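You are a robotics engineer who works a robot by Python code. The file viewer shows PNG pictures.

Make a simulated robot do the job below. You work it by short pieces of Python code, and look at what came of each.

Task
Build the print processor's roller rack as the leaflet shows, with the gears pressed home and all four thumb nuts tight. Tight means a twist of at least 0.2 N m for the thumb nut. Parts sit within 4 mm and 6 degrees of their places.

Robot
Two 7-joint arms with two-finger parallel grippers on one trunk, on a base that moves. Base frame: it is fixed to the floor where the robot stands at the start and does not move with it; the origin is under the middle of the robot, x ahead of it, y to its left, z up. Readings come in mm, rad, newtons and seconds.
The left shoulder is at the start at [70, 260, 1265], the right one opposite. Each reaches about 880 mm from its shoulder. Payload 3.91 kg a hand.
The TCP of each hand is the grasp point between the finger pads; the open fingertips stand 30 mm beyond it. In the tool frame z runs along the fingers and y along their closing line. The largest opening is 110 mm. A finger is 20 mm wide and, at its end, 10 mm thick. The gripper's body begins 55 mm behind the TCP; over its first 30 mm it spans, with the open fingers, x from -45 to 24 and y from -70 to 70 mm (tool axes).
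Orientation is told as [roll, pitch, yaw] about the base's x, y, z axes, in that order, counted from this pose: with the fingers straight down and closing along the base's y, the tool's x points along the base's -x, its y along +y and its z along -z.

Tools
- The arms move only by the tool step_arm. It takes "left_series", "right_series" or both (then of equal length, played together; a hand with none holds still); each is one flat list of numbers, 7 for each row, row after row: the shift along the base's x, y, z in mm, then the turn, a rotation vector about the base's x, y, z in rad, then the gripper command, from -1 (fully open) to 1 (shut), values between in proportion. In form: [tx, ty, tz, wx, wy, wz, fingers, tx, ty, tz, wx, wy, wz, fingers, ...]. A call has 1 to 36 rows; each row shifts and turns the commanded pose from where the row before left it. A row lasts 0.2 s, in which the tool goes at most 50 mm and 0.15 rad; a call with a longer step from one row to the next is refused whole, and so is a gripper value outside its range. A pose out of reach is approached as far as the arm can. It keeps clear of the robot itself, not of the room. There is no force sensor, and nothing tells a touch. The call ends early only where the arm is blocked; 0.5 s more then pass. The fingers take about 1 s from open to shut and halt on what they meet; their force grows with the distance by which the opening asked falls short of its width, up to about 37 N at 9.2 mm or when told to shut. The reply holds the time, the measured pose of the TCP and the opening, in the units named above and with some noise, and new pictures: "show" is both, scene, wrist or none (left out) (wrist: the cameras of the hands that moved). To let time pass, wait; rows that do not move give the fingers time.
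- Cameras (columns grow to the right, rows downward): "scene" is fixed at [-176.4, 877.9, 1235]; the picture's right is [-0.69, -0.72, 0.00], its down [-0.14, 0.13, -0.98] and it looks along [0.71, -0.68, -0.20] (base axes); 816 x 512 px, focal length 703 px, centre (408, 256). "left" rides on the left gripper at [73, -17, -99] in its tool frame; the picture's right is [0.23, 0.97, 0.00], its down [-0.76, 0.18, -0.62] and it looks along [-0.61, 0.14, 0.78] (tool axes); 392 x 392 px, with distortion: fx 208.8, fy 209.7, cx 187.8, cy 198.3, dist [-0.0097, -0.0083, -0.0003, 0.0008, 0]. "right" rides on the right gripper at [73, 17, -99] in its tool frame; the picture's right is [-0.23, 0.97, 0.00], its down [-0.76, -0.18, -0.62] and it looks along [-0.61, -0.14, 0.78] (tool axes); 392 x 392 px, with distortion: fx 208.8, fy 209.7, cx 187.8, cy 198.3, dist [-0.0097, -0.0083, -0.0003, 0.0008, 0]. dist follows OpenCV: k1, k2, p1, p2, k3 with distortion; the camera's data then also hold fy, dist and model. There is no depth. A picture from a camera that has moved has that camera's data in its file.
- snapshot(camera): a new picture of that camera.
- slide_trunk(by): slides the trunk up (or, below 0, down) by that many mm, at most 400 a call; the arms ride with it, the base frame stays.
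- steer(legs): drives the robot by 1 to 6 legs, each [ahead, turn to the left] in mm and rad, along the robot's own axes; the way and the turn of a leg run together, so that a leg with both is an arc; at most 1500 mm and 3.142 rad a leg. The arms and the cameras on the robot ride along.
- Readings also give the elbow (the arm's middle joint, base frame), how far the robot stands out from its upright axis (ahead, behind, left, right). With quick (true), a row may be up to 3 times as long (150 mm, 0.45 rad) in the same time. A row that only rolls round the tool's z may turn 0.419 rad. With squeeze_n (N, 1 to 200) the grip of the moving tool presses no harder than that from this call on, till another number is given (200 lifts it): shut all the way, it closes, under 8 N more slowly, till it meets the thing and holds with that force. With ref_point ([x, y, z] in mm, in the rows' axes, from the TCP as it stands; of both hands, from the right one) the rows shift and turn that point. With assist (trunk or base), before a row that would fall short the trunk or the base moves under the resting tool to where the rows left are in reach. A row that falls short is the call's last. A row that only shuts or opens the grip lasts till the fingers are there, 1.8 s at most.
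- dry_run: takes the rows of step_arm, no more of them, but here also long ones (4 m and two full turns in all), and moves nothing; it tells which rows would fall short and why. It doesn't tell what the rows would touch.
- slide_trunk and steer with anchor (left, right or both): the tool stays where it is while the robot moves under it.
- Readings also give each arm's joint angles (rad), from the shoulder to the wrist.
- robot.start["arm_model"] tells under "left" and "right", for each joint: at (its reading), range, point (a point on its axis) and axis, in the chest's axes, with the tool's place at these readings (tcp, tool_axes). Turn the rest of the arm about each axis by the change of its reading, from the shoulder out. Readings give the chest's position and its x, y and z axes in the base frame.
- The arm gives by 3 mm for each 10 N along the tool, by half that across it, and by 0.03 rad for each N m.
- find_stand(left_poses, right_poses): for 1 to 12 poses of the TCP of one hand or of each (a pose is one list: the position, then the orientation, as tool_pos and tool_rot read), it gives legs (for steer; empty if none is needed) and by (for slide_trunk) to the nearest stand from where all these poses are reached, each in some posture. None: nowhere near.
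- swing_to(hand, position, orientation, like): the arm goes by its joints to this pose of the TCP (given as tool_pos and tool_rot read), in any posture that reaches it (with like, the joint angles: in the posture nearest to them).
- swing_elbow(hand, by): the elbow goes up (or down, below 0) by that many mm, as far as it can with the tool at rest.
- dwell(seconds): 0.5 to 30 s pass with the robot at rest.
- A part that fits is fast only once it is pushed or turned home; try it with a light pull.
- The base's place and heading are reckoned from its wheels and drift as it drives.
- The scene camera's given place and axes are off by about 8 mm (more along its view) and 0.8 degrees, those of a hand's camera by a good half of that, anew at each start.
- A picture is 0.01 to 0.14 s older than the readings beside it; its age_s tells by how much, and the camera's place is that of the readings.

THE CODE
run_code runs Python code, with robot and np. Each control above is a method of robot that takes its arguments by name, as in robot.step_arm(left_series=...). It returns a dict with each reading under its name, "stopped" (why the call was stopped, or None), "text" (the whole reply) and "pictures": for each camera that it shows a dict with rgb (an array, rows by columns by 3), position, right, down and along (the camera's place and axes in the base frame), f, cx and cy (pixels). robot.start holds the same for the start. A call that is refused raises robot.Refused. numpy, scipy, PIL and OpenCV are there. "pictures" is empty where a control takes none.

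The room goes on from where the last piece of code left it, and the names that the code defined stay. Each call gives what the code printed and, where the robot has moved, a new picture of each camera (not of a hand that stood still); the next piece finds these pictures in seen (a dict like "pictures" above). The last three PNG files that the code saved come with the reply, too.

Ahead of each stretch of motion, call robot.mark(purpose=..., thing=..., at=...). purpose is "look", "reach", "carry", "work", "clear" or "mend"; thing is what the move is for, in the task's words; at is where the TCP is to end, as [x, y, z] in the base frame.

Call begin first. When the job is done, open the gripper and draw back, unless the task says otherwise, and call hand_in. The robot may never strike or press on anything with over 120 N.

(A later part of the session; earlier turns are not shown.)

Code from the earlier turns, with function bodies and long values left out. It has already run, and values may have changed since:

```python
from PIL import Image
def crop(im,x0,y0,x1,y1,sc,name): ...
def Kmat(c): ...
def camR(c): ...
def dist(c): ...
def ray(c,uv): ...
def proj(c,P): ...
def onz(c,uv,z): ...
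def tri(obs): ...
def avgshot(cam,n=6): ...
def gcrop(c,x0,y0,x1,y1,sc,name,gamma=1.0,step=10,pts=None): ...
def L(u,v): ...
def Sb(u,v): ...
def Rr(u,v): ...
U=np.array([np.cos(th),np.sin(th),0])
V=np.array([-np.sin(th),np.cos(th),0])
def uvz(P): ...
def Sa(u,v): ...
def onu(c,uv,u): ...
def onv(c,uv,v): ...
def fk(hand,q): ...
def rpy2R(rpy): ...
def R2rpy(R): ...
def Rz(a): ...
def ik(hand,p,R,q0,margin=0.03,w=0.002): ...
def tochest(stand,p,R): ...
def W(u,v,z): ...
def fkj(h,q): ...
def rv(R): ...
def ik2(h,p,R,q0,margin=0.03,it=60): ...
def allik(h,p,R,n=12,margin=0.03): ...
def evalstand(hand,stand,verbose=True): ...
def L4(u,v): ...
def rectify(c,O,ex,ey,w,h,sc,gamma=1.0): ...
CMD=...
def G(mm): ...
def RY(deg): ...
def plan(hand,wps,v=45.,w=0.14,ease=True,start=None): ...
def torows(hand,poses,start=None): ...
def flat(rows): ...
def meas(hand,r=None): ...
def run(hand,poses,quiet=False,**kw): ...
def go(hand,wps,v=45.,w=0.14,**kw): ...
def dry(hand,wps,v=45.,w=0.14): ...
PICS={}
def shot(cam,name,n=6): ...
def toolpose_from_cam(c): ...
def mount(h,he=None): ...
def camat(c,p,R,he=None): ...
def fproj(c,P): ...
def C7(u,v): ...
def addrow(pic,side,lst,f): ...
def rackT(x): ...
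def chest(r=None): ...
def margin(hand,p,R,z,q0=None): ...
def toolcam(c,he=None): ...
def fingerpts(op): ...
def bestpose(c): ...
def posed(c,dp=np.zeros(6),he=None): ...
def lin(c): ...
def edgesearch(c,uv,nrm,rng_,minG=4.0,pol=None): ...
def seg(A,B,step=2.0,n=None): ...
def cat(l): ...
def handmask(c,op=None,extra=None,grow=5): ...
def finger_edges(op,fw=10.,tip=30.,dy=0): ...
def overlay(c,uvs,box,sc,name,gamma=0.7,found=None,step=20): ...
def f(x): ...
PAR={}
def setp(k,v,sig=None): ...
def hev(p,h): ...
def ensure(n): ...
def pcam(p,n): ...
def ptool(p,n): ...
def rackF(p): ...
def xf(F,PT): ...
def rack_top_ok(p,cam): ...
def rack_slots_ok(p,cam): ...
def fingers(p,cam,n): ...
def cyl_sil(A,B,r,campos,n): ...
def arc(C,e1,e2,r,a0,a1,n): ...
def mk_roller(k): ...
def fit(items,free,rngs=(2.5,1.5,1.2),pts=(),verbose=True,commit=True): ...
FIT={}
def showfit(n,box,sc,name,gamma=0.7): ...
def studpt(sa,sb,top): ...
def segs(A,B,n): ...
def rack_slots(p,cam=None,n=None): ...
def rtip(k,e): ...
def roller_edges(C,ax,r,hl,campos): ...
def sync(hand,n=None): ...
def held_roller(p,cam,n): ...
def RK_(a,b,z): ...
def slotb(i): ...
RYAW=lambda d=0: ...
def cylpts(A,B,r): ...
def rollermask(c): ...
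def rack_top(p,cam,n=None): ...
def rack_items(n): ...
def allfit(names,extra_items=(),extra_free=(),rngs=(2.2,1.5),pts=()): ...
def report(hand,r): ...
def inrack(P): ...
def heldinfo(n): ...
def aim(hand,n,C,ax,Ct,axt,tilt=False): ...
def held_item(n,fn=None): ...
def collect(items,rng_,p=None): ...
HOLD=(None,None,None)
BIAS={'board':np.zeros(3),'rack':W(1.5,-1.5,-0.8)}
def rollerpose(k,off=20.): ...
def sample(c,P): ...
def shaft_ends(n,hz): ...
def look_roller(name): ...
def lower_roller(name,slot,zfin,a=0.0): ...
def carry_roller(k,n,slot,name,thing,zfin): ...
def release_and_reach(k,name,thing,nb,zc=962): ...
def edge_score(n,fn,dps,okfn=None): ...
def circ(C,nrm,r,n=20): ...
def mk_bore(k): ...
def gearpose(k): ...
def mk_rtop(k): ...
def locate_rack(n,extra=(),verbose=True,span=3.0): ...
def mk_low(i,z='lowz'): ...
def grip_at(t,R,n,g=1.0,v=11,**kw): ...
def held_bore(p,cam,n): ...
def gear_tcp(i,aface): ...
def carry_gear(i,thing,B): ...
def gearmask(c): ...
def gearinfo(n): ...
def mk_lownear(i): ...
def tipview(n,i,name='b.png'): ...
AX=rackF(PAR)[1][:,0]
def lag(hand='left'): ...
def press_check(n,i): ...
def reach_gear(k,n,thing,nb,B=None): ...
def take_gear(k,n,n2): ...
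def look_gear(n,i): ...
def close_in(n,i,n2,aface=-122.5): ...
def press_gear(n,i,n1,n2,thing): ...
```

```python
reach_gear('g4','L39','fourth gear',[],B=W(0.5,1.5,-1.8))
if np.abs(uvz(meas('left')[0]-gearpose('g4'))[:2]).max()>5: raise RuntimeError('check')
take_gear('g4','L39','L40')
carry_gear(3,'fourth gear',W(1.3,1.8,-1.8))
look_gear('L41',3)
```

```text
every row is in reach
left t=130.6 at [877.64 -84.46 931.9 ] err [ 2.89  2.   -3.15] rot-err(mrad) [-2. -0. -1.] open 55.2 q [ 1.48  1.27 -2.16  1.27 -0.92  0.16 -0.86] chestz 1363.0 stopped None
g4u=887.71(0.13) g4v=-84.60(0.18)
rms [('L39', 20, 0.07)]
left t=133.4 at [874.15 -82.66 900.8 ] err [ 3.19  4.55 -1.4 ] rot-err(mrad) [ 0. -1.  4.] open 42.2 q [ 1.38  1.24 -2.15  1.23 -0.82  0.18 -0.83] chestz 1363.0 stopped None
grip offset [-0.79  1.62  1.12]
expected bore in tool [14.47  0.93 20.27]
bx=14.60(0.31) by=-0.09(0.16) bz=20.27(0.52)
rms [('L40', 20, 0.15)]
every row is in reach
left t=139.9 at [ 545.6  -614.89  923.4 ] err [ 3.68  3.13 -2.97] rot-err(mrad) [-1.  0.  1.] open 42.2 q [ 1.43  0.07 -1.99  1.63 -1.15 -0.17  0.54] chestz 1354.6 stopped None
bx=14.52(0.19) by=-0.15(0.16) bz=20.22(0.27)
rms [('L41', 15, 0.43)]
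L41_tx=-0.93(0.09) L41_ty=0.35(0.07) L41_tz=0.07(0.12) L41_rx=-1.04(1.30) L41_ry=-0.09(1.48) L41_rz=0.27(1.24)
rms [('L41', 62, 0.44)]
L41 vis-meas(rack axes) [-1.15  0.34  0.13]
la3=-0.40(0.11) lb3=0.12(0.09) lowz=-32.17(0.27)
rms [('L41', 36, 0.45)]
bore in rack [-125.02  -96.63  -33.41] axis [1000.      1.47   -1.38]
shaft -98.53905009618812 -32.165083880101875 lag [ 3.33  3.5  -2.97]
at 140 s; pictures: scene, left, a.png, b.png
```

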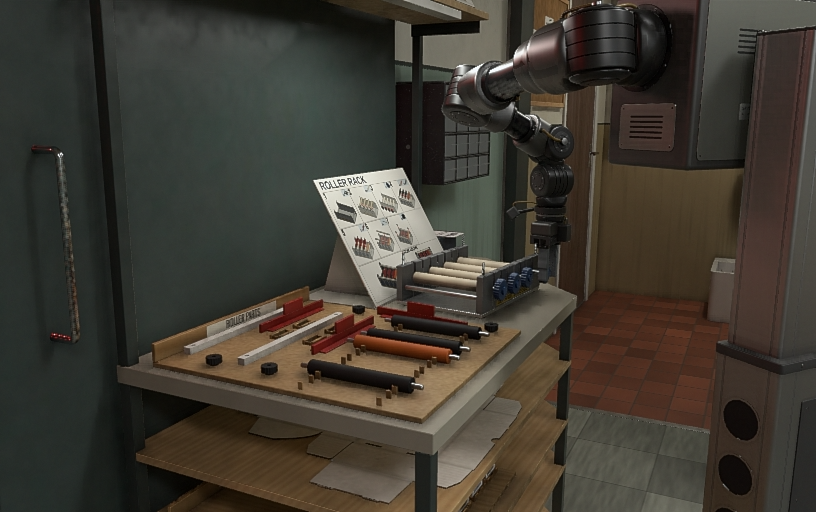

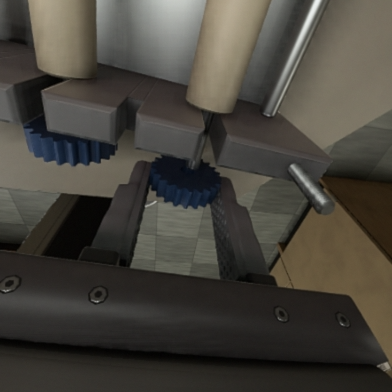

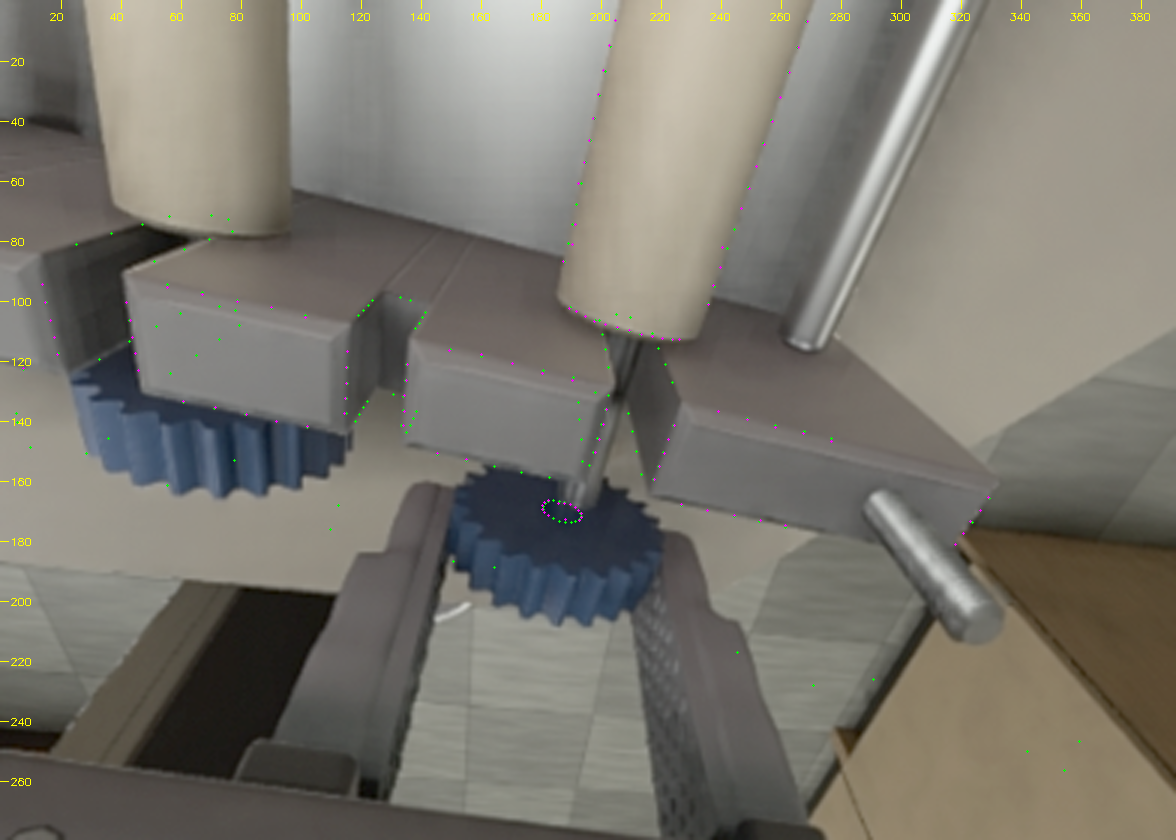

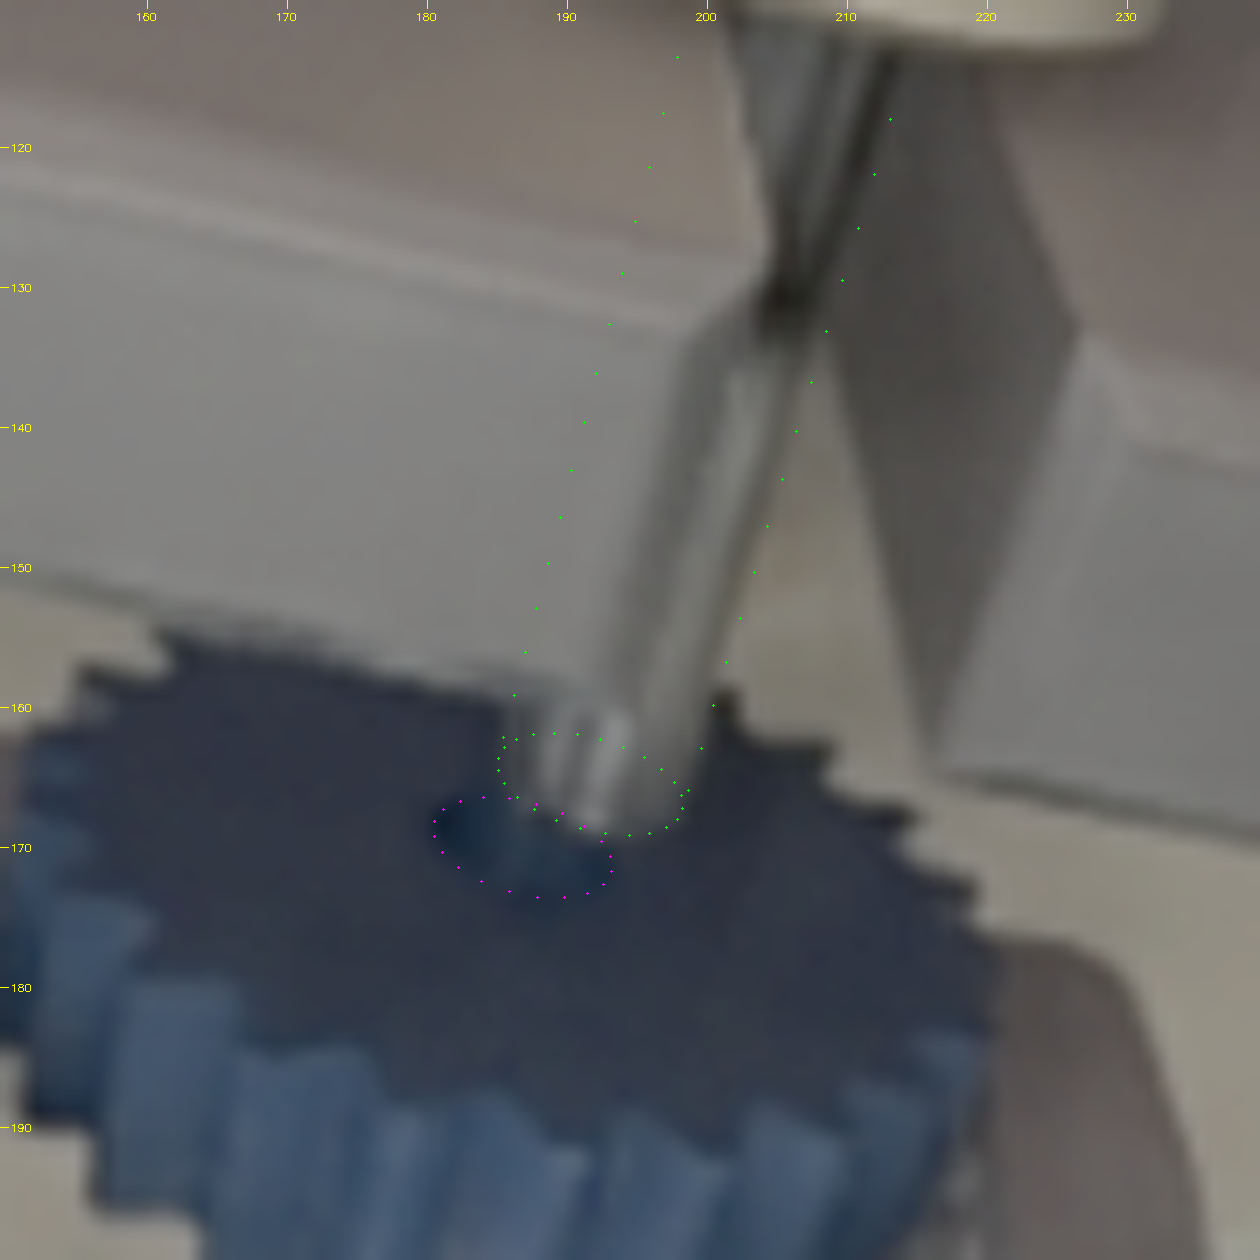

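```python
close_in('L41',3,'L42',aface=-123.2)
```

```text
bore in rack [-125.02  -96.63  -33.41] axis [1000.      1.47   -1.38]
left t=140.6 at [ 545.65 -617.67  922.8 ] err [ 2.1   2.28 -4.81] rot-err(mrad) [ 1. -0.  1.] open 42.2 q [ 1.43  0.07 -1.99  1.62 -1.15 -0.16  0.53] chestz 1354.6 stopped None
bx=14.46(0.19) by=-0.13(0.19) bz=20.21(0.27)
rms [('L42', 15, 0.43)]
L42_tx=0.09(0.10) L42_ty=1.44(0.07) L42_tz=0.57(0.16) L42_rx=-0.46(1.38) L42_ry=-0.04(1.49) L42_rz=0.01(1.22)
rms [('L42', 59, 0.31), ('L42', 2, 0.22)]
L42 vis-meas(rack axes) [-0.04  1.06  1.21]
la3=-0.51(0.11) lb3=0.23(0.08) lowz=-32.20(0.27)
rms [('L42', 38, 0.45)]
bore in rack [-123.61  -98.67  -32.9 ] axis [1000.      1.49   -0.38]
shaft -98.43059036258116 -32.20413459047141 lag [ 1.85  2.49 -4.81]
at 141 s; pictures: scene, a.png, b.png
```

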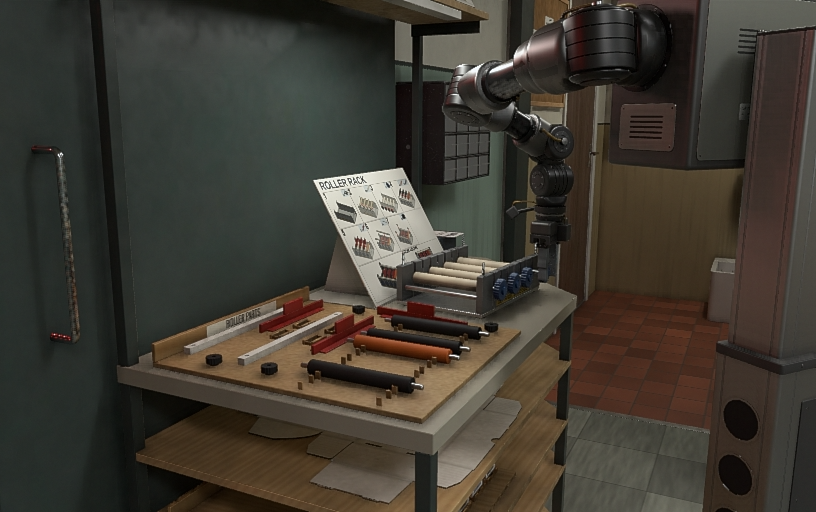

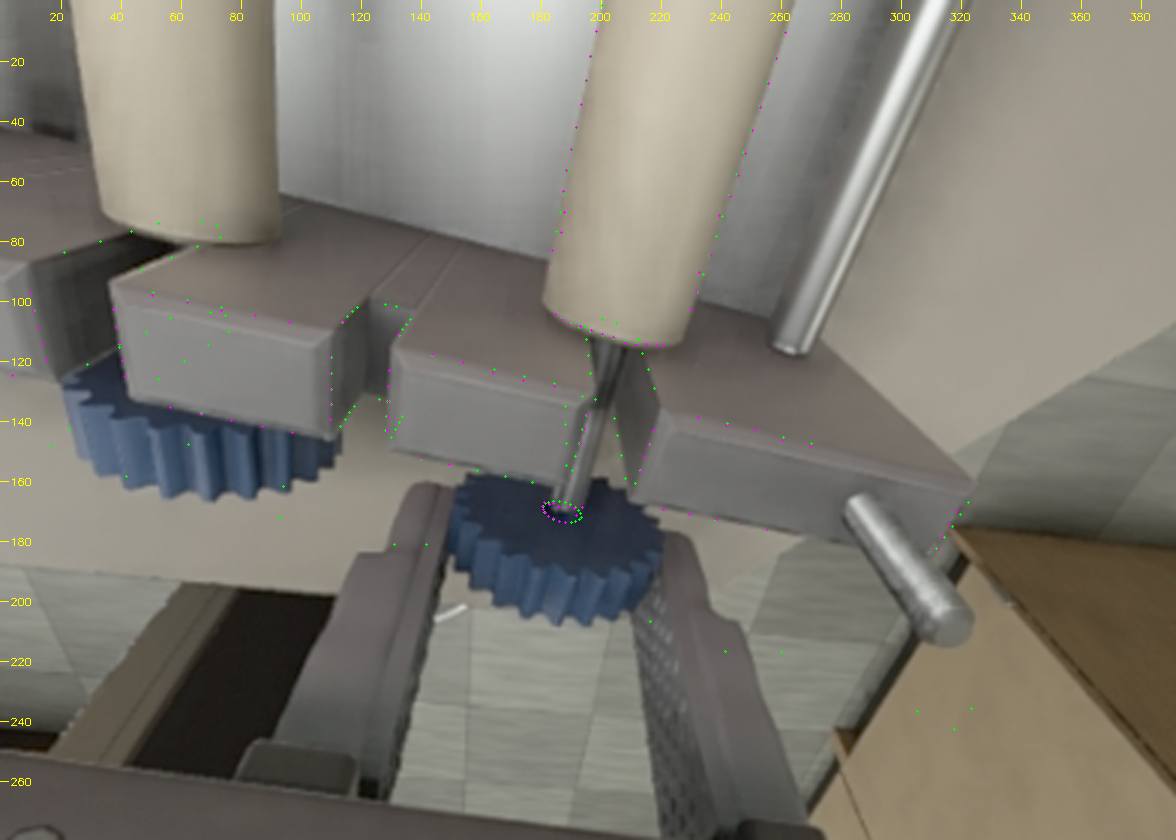

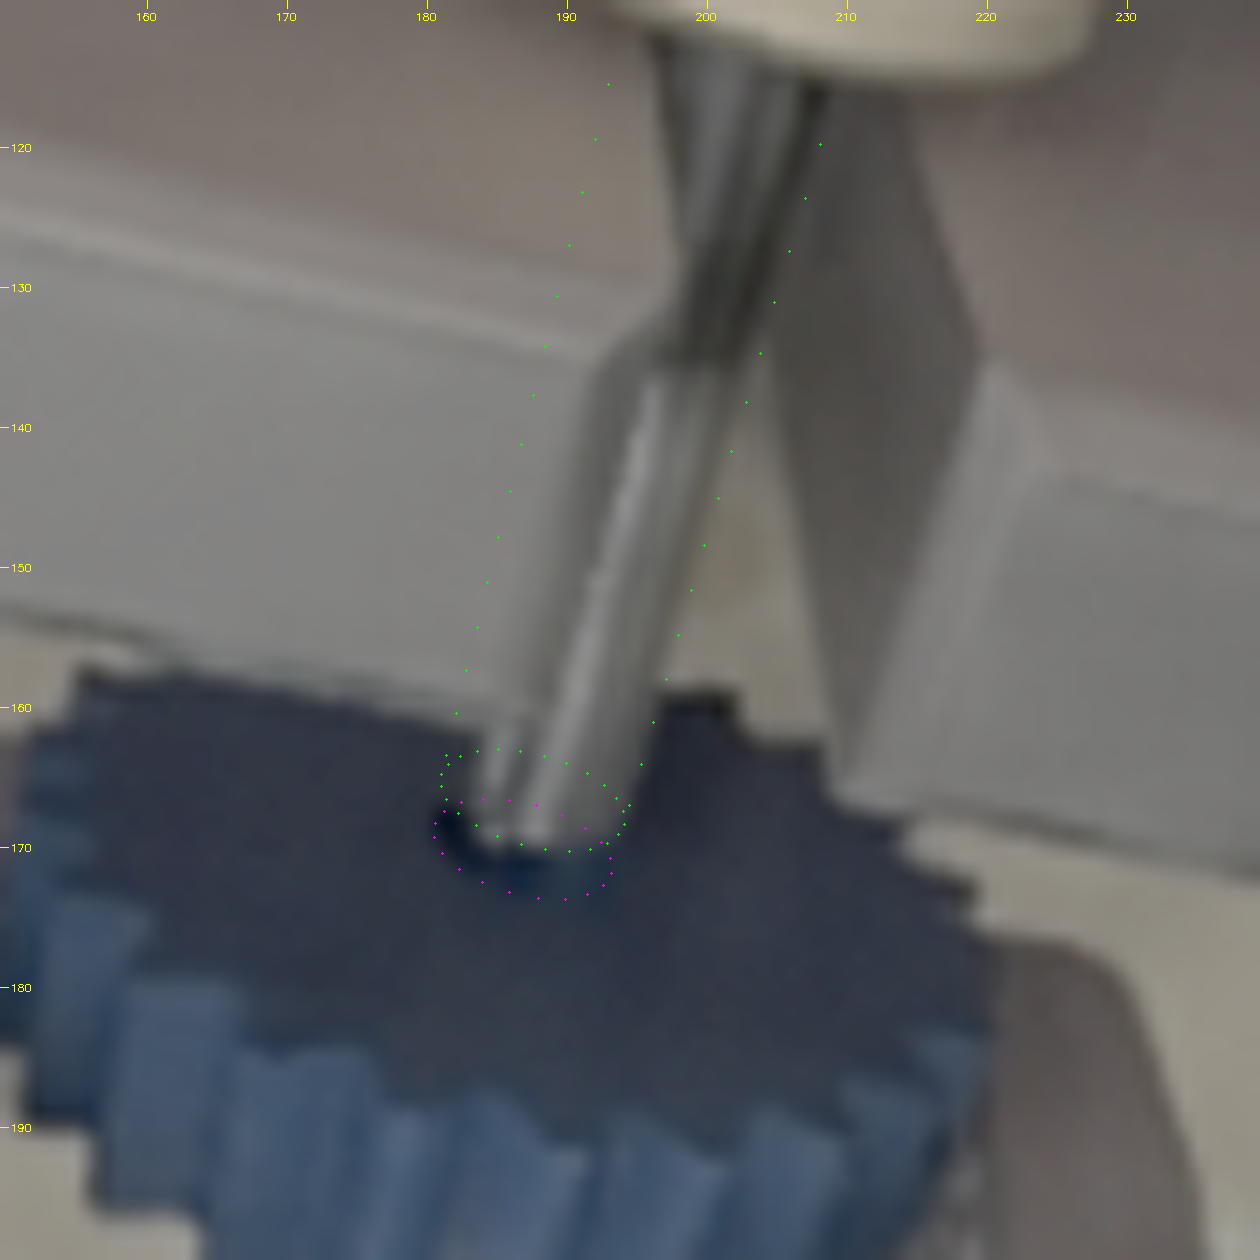

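```python
press_gear('L42',3,'L43','L44','fourth gear')
```

```text
bore in rack [-123.61  -98.67  -32.9 ] axis [1000.      1.49   -0.38]
left t=142.2 at [ 556.93 -618.27  927.4 ] err [ 2.8   2.46 -0.91] rot-err(mrad) [-1.  1.  1.] open 42.2 q [ 1.44  0.08 -1.99  1.6  -1.15 -0.14  0.5 ] chestz 1354.6 stopped None
lag [ 2.53  2.73 -0.91]
left t=143.8 at [ 561.22 -618.45  926.2 ] err [-4.54  3.49 -2.11] rot-err(mrad) [ 2. 11.  2.] open 42.2 q [ 1.44  0.09 -1.99  1.58 -1.14 -0.13  0.47] chestz 1354.1 stopped None
L43 vis-meas(rack axes) [ 0.91 -0.33 -0.13]
bore in rack [-107.3   -99.15  -31.  ] axis [999.93   2.64 -11.15]
la3=1.82(0.11) lb3=-0.60(0.07)
rms [('L43', 39, 0.43)]
lag [-4.88  3.   -2.11]
bore in rack [-107.3   -99.15  -31.  ] axis [999.93   2.64 -11.15]
left t=145.4 at [ 558.96 -619.11  924.7 ] err [ 5.62  1.53 -3.61] rot-err(mrad) [1. 5. 1.] open 42.2 q [ 1.44  0.08 -1.98  1.6  -1.15 -0.14  0.49] chestz 1352.9 stopped None
L44 vis-meas(rack axes) [-0.19  0.61  1.06]
bore in rack [-110.46  -99.16  -31.22] axis [999.99   1.    -4.69]
la3=-1.18(0.10) lb3=-0.66(0.08)
rms [('L44', 39, 0.29)]
lag [ 5.44  2.1  -3.61]
bore in rack [-110.46  -99.16  -31.22] axis [999.99   1.    -4.69]
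gear face relative to roller: pressed -109.13, pulled -109.28
at 145 s; pictures: scene, left, a.png
```

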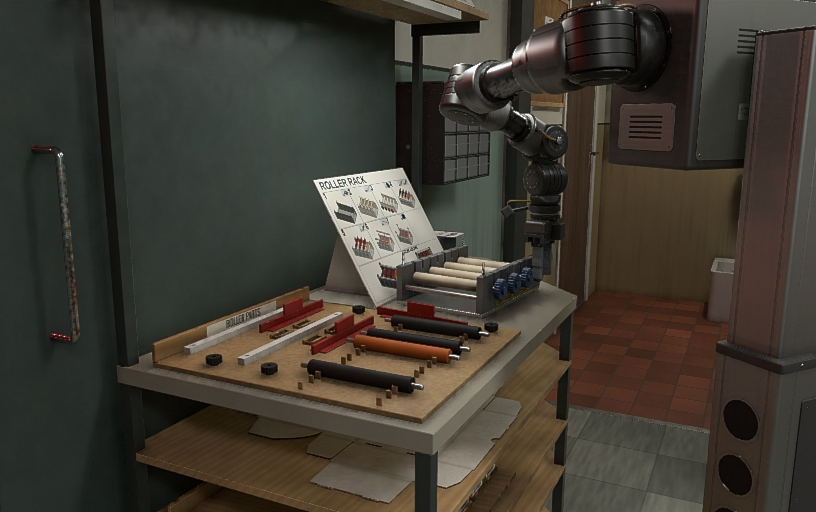

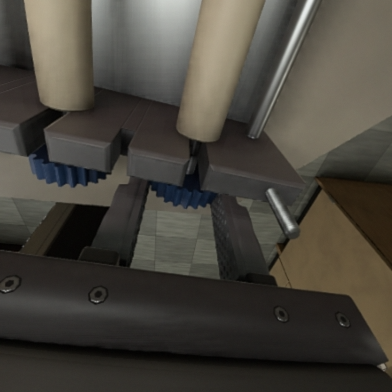

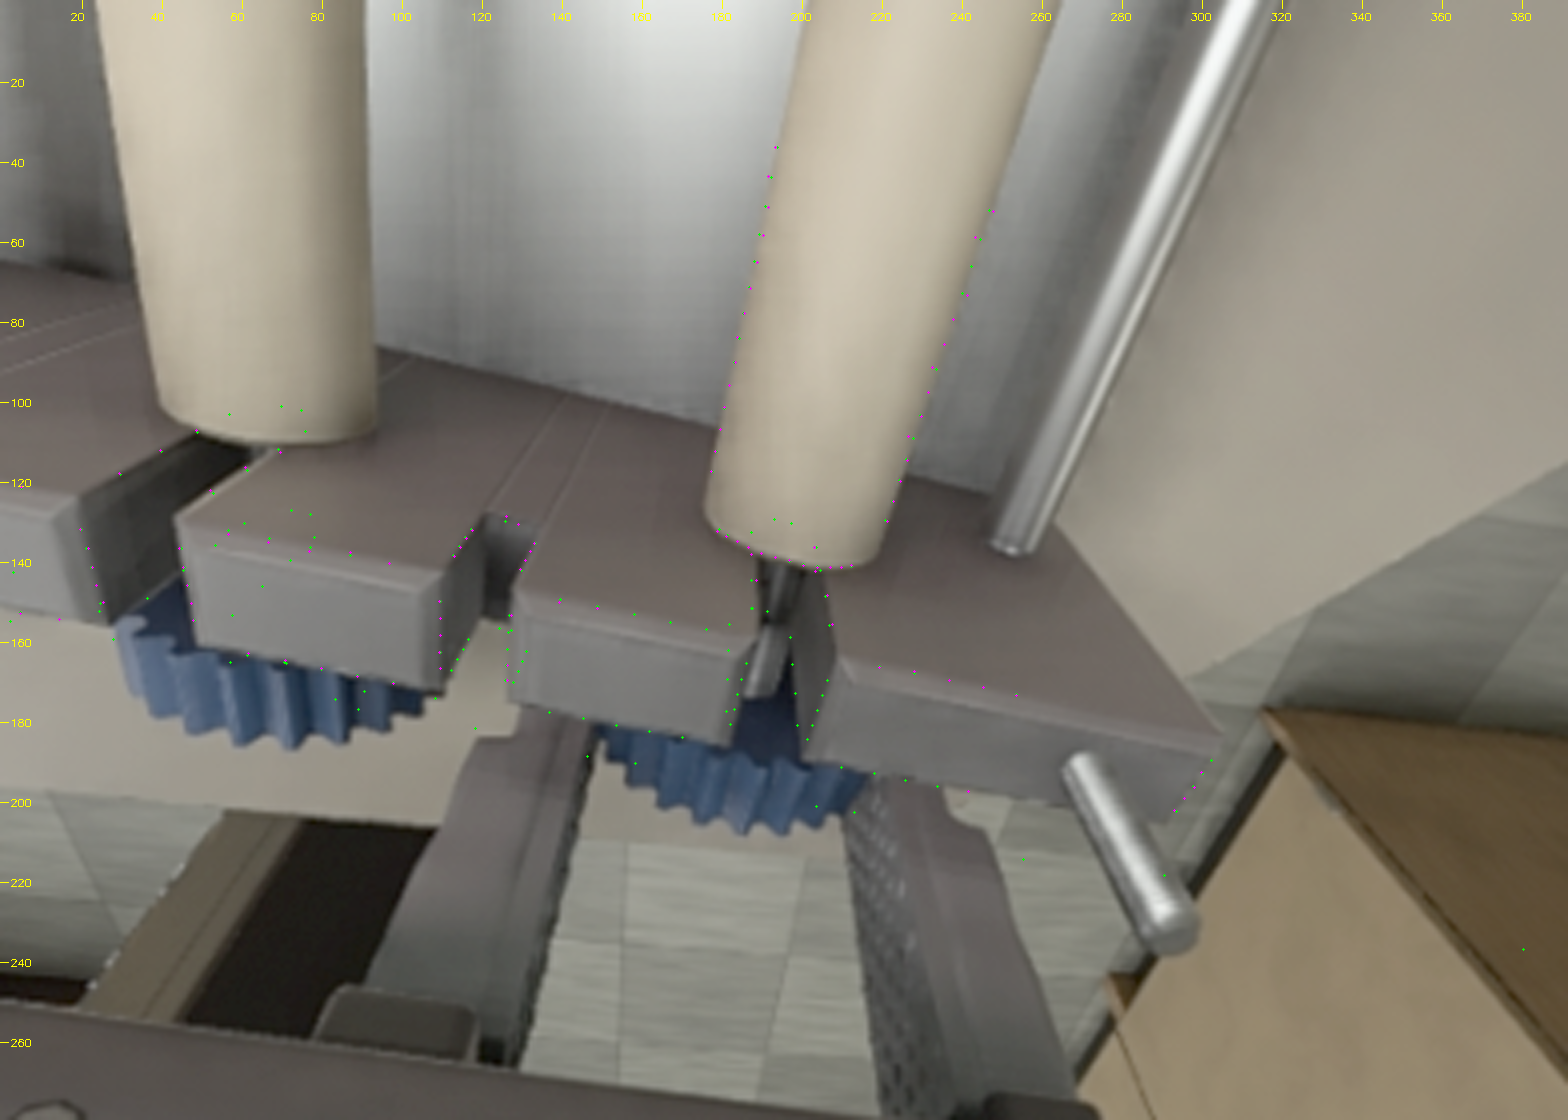

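```python
for n in ('L19','L20','L27','L33','L39'): ensure(n)
a=rectify(pcam(PAR,'L4'),W(800,-215,861),-V,-U,90,250,5,0.7); b=rectify(pcam(PAR,'L5'),W(800,-215,861),-V,-U,90,250,5,0.7); c=rectify(pcam(PAR,'L0'),W(800,-215,861),-V,-U,90,250,5,0.7)
Image.fromarray(np.hstack([a,b,c])).save('a.png')
a=rectify(pcam(PAR,'L33'),W(985,-50,861),-V,-U,260,100,5,0.7); b=rectify(pcam(PAR,'L39'),W(985,-50,861),-V,-U,260,100,5,0.7);c=rectify(pcam(PAR,'L4'),W(810,0,861),-V,-U,260,70,5,0.7)
Image.fromarray(np.vstack([a,b,c])).save('b.png')
gcrop(PICS['L33'],70,20,392,160,5,'c.png',0.6,20)
```

```text
at 145 s; pictures: a.png, b.png, c.png
```

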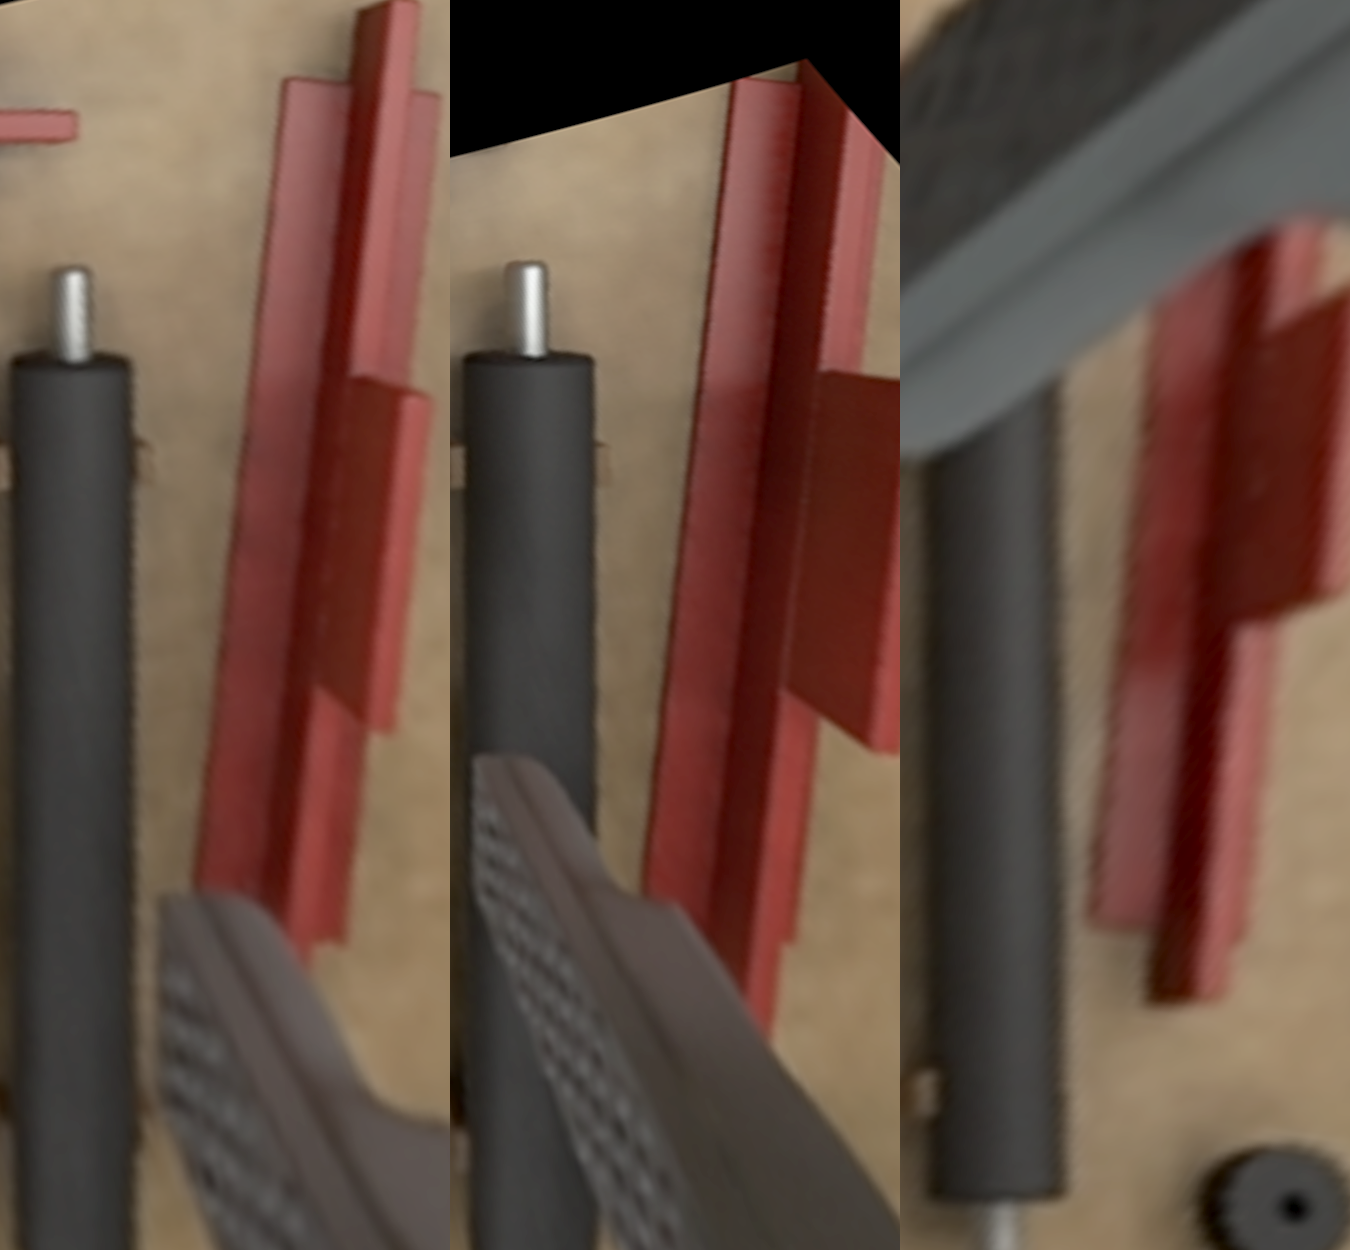

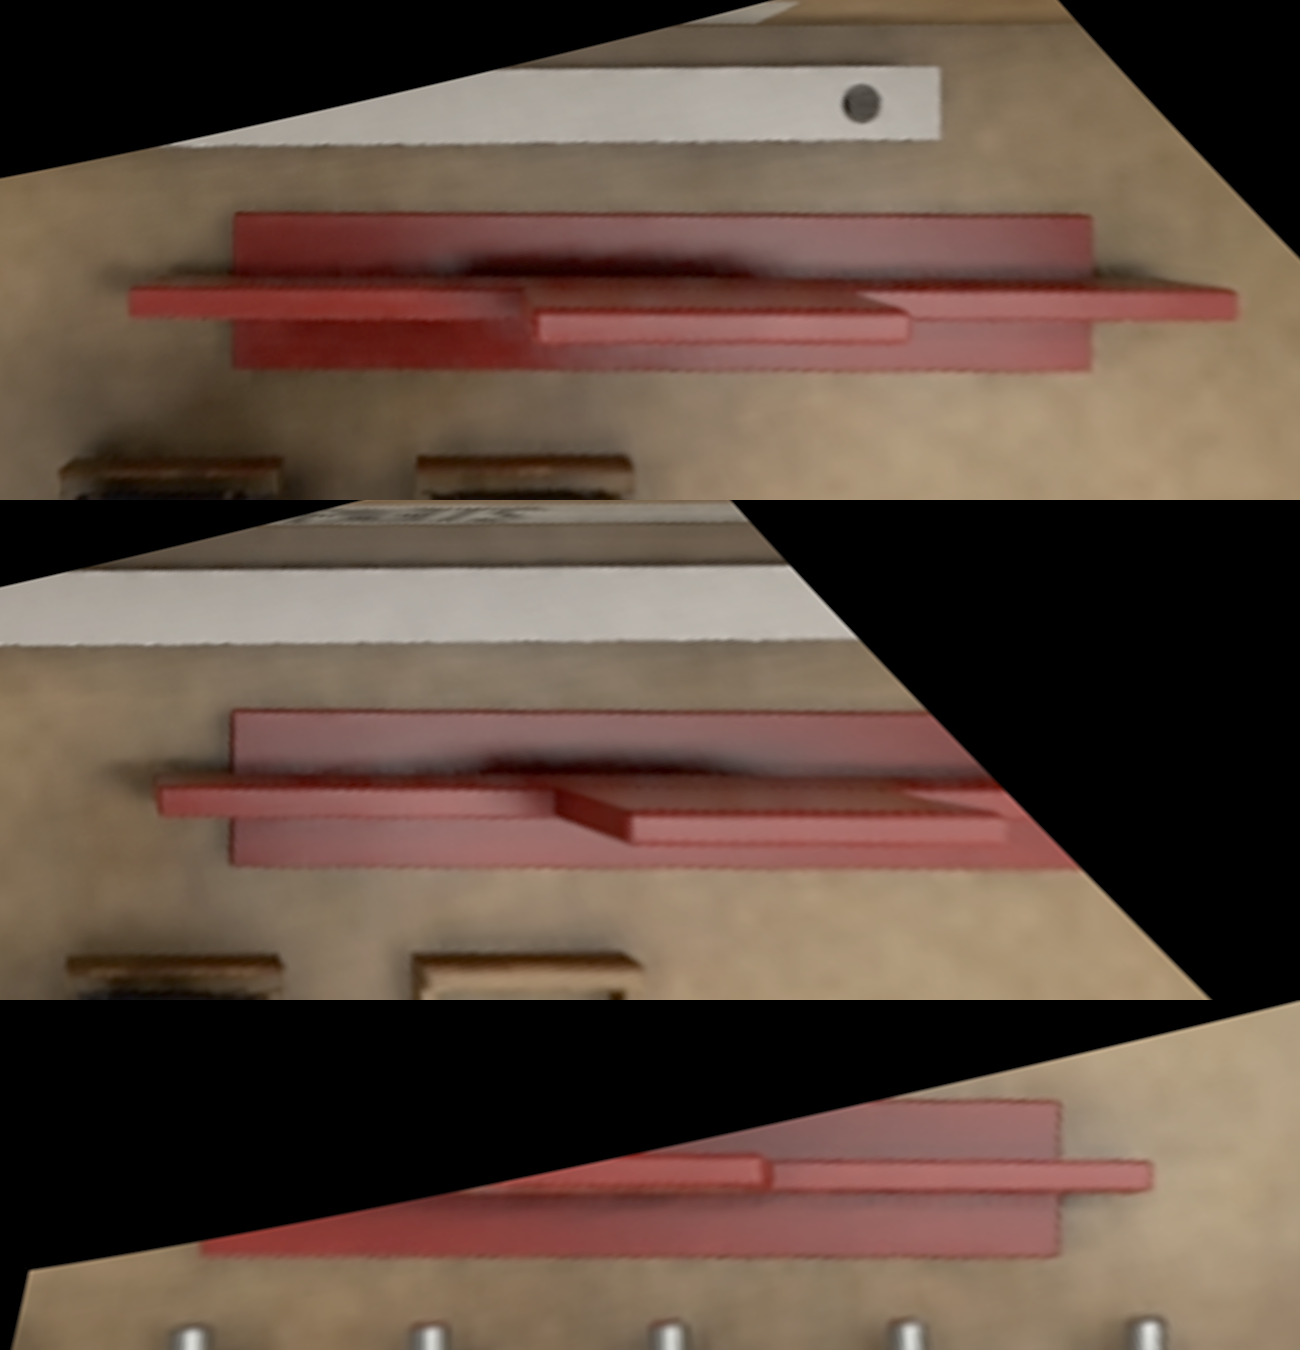

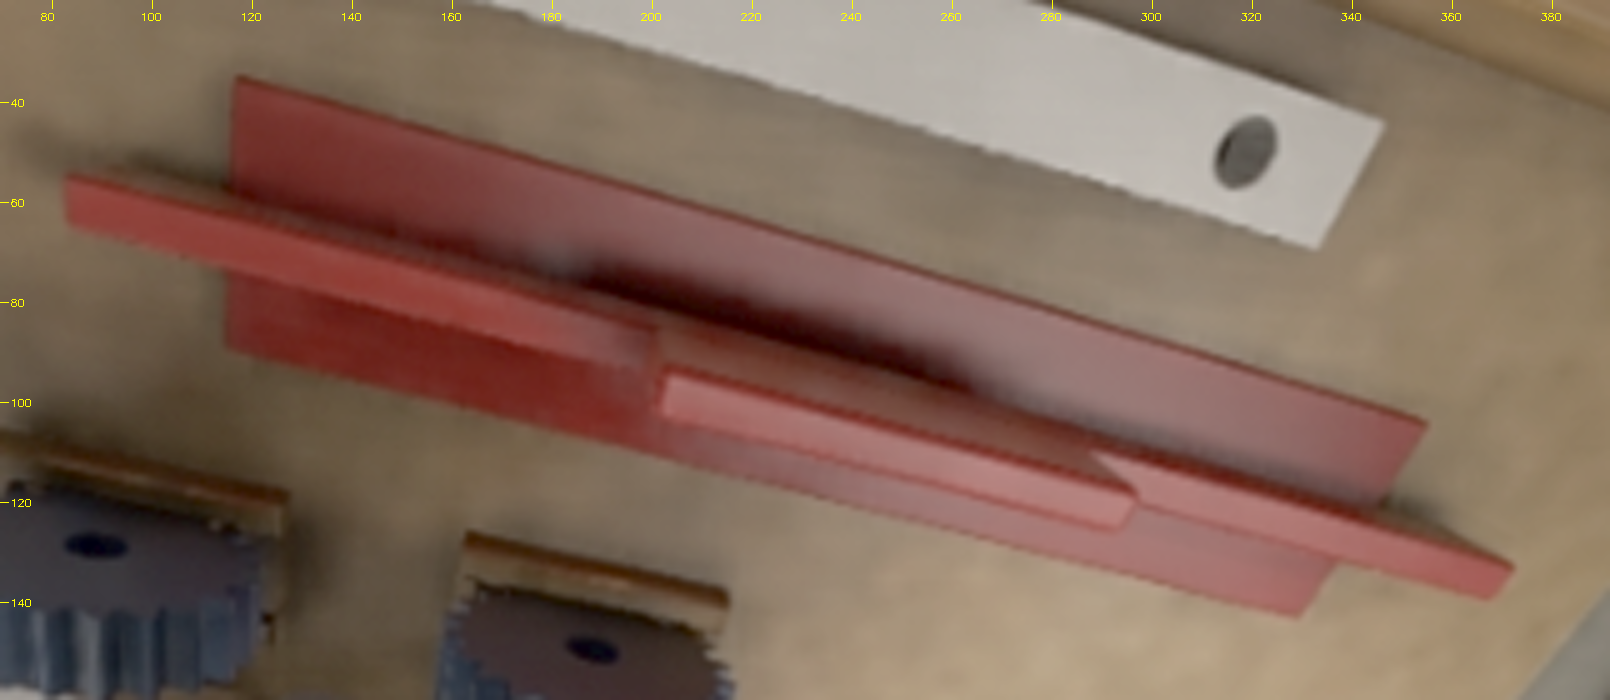

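```python
CMD['left']['p']=CMD['left']['p']+W(2.5,2.3,-2.7)
BIAS['board']=np.zeros(3); BIAS['rack']=np.zeros(3)
p=CMD['left']['p'].copy(); q=inrack(p)
robot.mark(purpose='clear',thing='pressed gear',at=list(RK_(q[0],q[1],60)))
go('left',[(p+AX*1.5,None,None),(None,None,G(54)),(RK_(q[0],q[1],30),None,None,22),(RK_(q[0]+8,q[1]+4,62),None,None,32)],quiet=True)
t,R=rollerpose('r1'); robot.mark(purpose='reach',thing='first black roller',at=list(t))
wps=[(RK_(-10,150,50),RY(-183),G(36)),(t+W(0,-25,56),R,G(33),35),(t+W(0,-5,45),None,None,20),(t+[0,0,30],None,None,8),HOLD]
print(dry('left',wps)); go('left',wps)
def look_board_roller(name,k,nb):
    c=shot('left',name)
    fit([(name,mk_roller(j)) for j in [k]+nb],[name+'*']+[j+s_ for j in [k]+nb for s_ in('u','v','yaw')],rngs=(5,2,1.5))
    print('vis-cmd',uvz(ptool(PAR,name)[0]-CMD['left']['p']))
    showfit(name,(0,0,392,290),3,'a.png')
look_board_roller('L45','r1',['r3'])
```

```text
every row is in reach
left t=151.1 at [ 665.55 -226.28  921.9 ] err [ 0.47  1.13 -0.94] rot-err(mrad) [-1. -1. -1.] open 32.8 q [ 1.45  1.23 -2.16  2.18 -0.98 -0.42 -0.08] chestz 1349.6 stopped None
L45_tx=0.03(0.60) L45_ty=0.03(0.60) L45_tz=-0.22(0.22) L45_rx=0.00(1.40) L45_ry=0.17(1.38) L45_rz=-0.03(1.50) r1u=645.99(0.62) r1v=-228.22(0.61) r1yaw=0.35(0.12) r3u=645.41(0.63) r3v=-136.96(0.62) r3yaw=0.40(0.12)
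rms [('L45', 82, 0.15), ('L45', 73, 0.17)]
vis-cmd [ 0.3   0.72 -0.72]
at 151 s; pictures: scene, left, a.png
```

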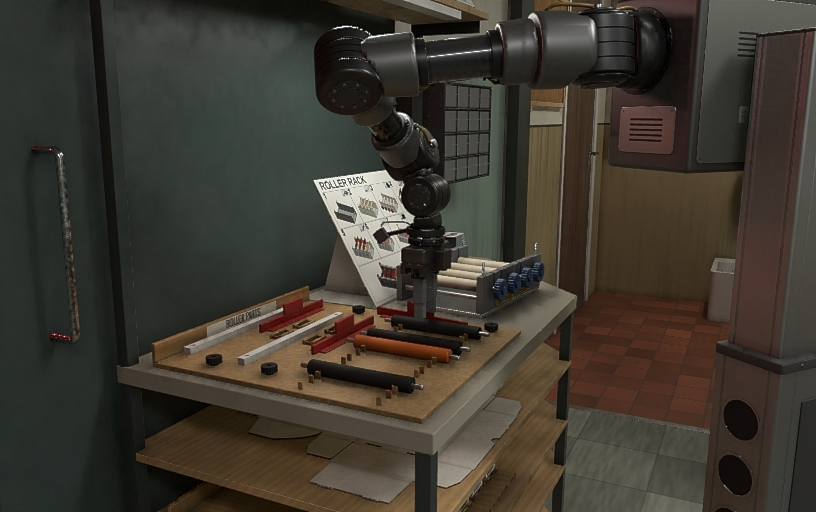

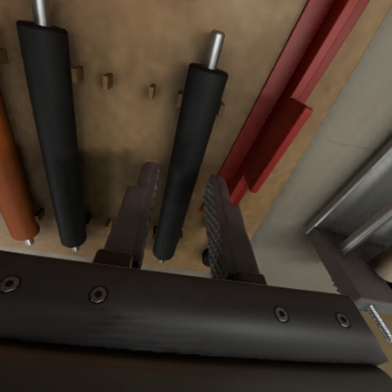

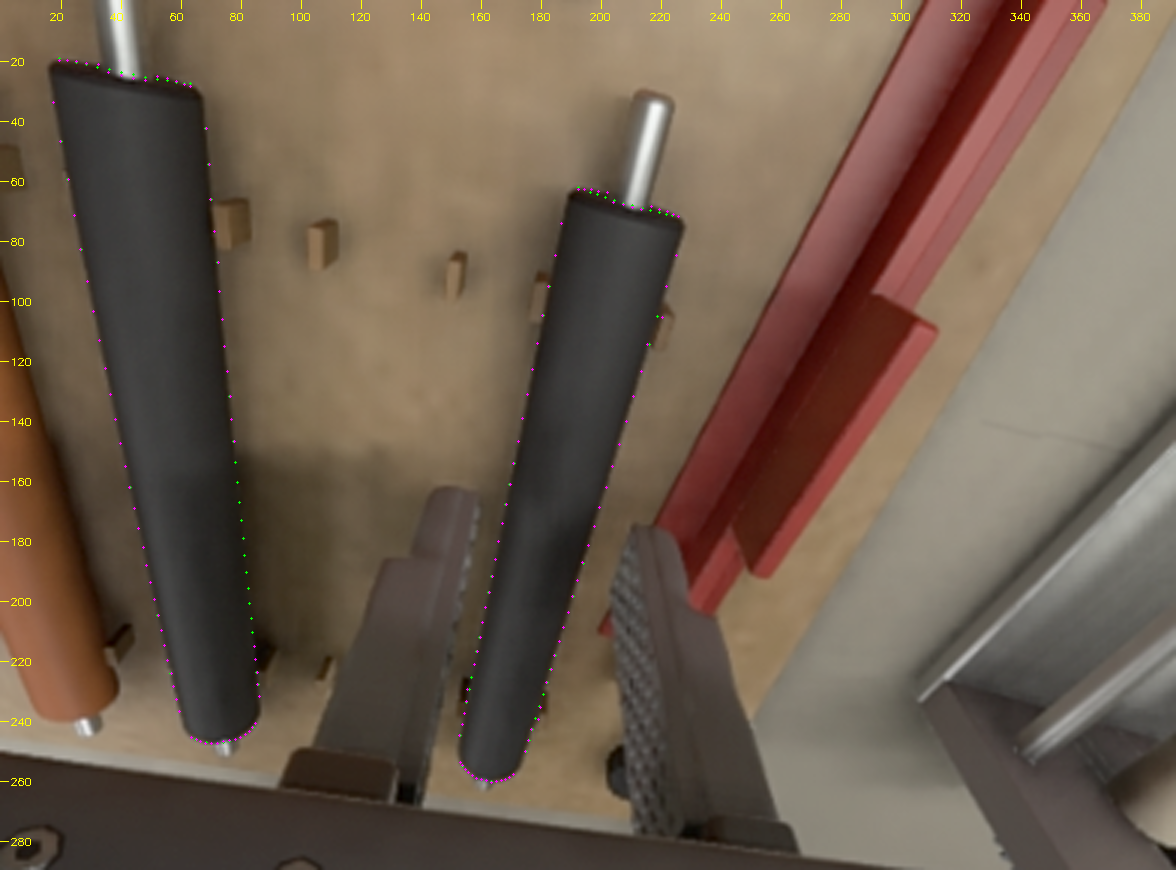

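```python
def carry_roller(k,n,slot,name,thing,zfin):
    t,R=rollerpose(k); grip_at(t,R,n,v=10)
    p1=CMD['left']['p'].copy(); b=slotb(slot)
    robot.mark(purpose='carry',thing=thing,at=list(RK_(20,b,zfin+22.5)))
    B=BIAS['rack']; top=RK_(20,150,68)-B
    wps=[(p1+[0,0,35 if k!='r1' else 50],None,None,20)]
    if k in('r1','r2','r3'): wps.append((p1+(top-p1)*[0.3,0.3,0.8],RY(-182),None))
    wps+=[(top,RYAW(),None),(RK_(20,max(b,110),67)-B,None,None)]
    if b<60: wps.append((RK_(20,b+8,56)-B,None,None,40))
    wps+=[(RK_(20,b,50)-B,None,None,18),(RK_(20,b,38)-B,None,None,6),HOLD]
    go('left',wps)
    look_roller(name)
def look_roller(name):
    c=shot('left',name)
    for kk,v,sg in [('hx',-20,3),('hy',0.1,0.3),('hz',22.5,0.7),('hyaw',0,2),('hpit',0,3)]: setp(kk,v,sg)
    e=shaft_ends(name,22.5); PAR['hx']=(e[0]-85.75+e[1]-101.9)/2; print('ends',e)
    fit([held_item(name)],['hy','hz','hyaw','hpit'],rngs=(3,2,1.5)); D=FIT['D']; rollermask(c)
    locate_rack(name); FIT['D']+=D; print('vis-cmd',uvz(ptool(PAR,name)[0]-CMD['left']['p']))
    heldinfo(name); showfit(name,(0,0,392,290),3,'a.png')
carry_roller('r1','L45',0,'L46','first black roller',-8.3)
```

```text
left t=153.3 at [ 662.62 -227.02  893.5 ] err [-1.88 -1.16 -0.38] rot-err(mrad) [-1. -1.  6.] open 23.1 q [ 1.34  1.19 -2.15  2.1  -0.89 -0.45 -0.13] chestz 1352.5 stopped None
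grip offset [-3.55  0.68  0.88]
left t=156.6 at [ 722.2  -438.45  973.6 ] err [-1.29 -1.75 -1.09] rot-err(mrad) [3. 2. 8.] open 23.1 q [ 1.53  0.69 -1.99  1.81 -1.15 -0.13  0.08] chestz 1365.5 stopped None
ends (np.float64(67.20000000000017), np.float64(83.0000000000004), np.float32(233.6171))
hy=-0.11(0.12) hz=23.24(0.48) hyaw=3.26(1.50) hpit=-1.53(2.69)
rms [('L46', 35, 0.39)]
L46_tx=-1.51(0.07) L46_ty=1.04(0.09) L46_tz=0.17(0.16) L46_rx=-0.17(1.06) L46_ry=0.42(1.14) L46_rz=0.68(0.64)
rms [('L46', 113, 0.26), ('L46', 33, 0.52)]
L46 vis-meas(rack axes) [-0.93  0.98  0.26]
vis-cmd [-2.11 -0.68 -0.84]
roller centre in rack [-0.82 97.76 13.97] far [94.18 98.19 13.86] near [-95.82  97.33  14.09]
at 157 s; pictures: scene, left, a.png
```

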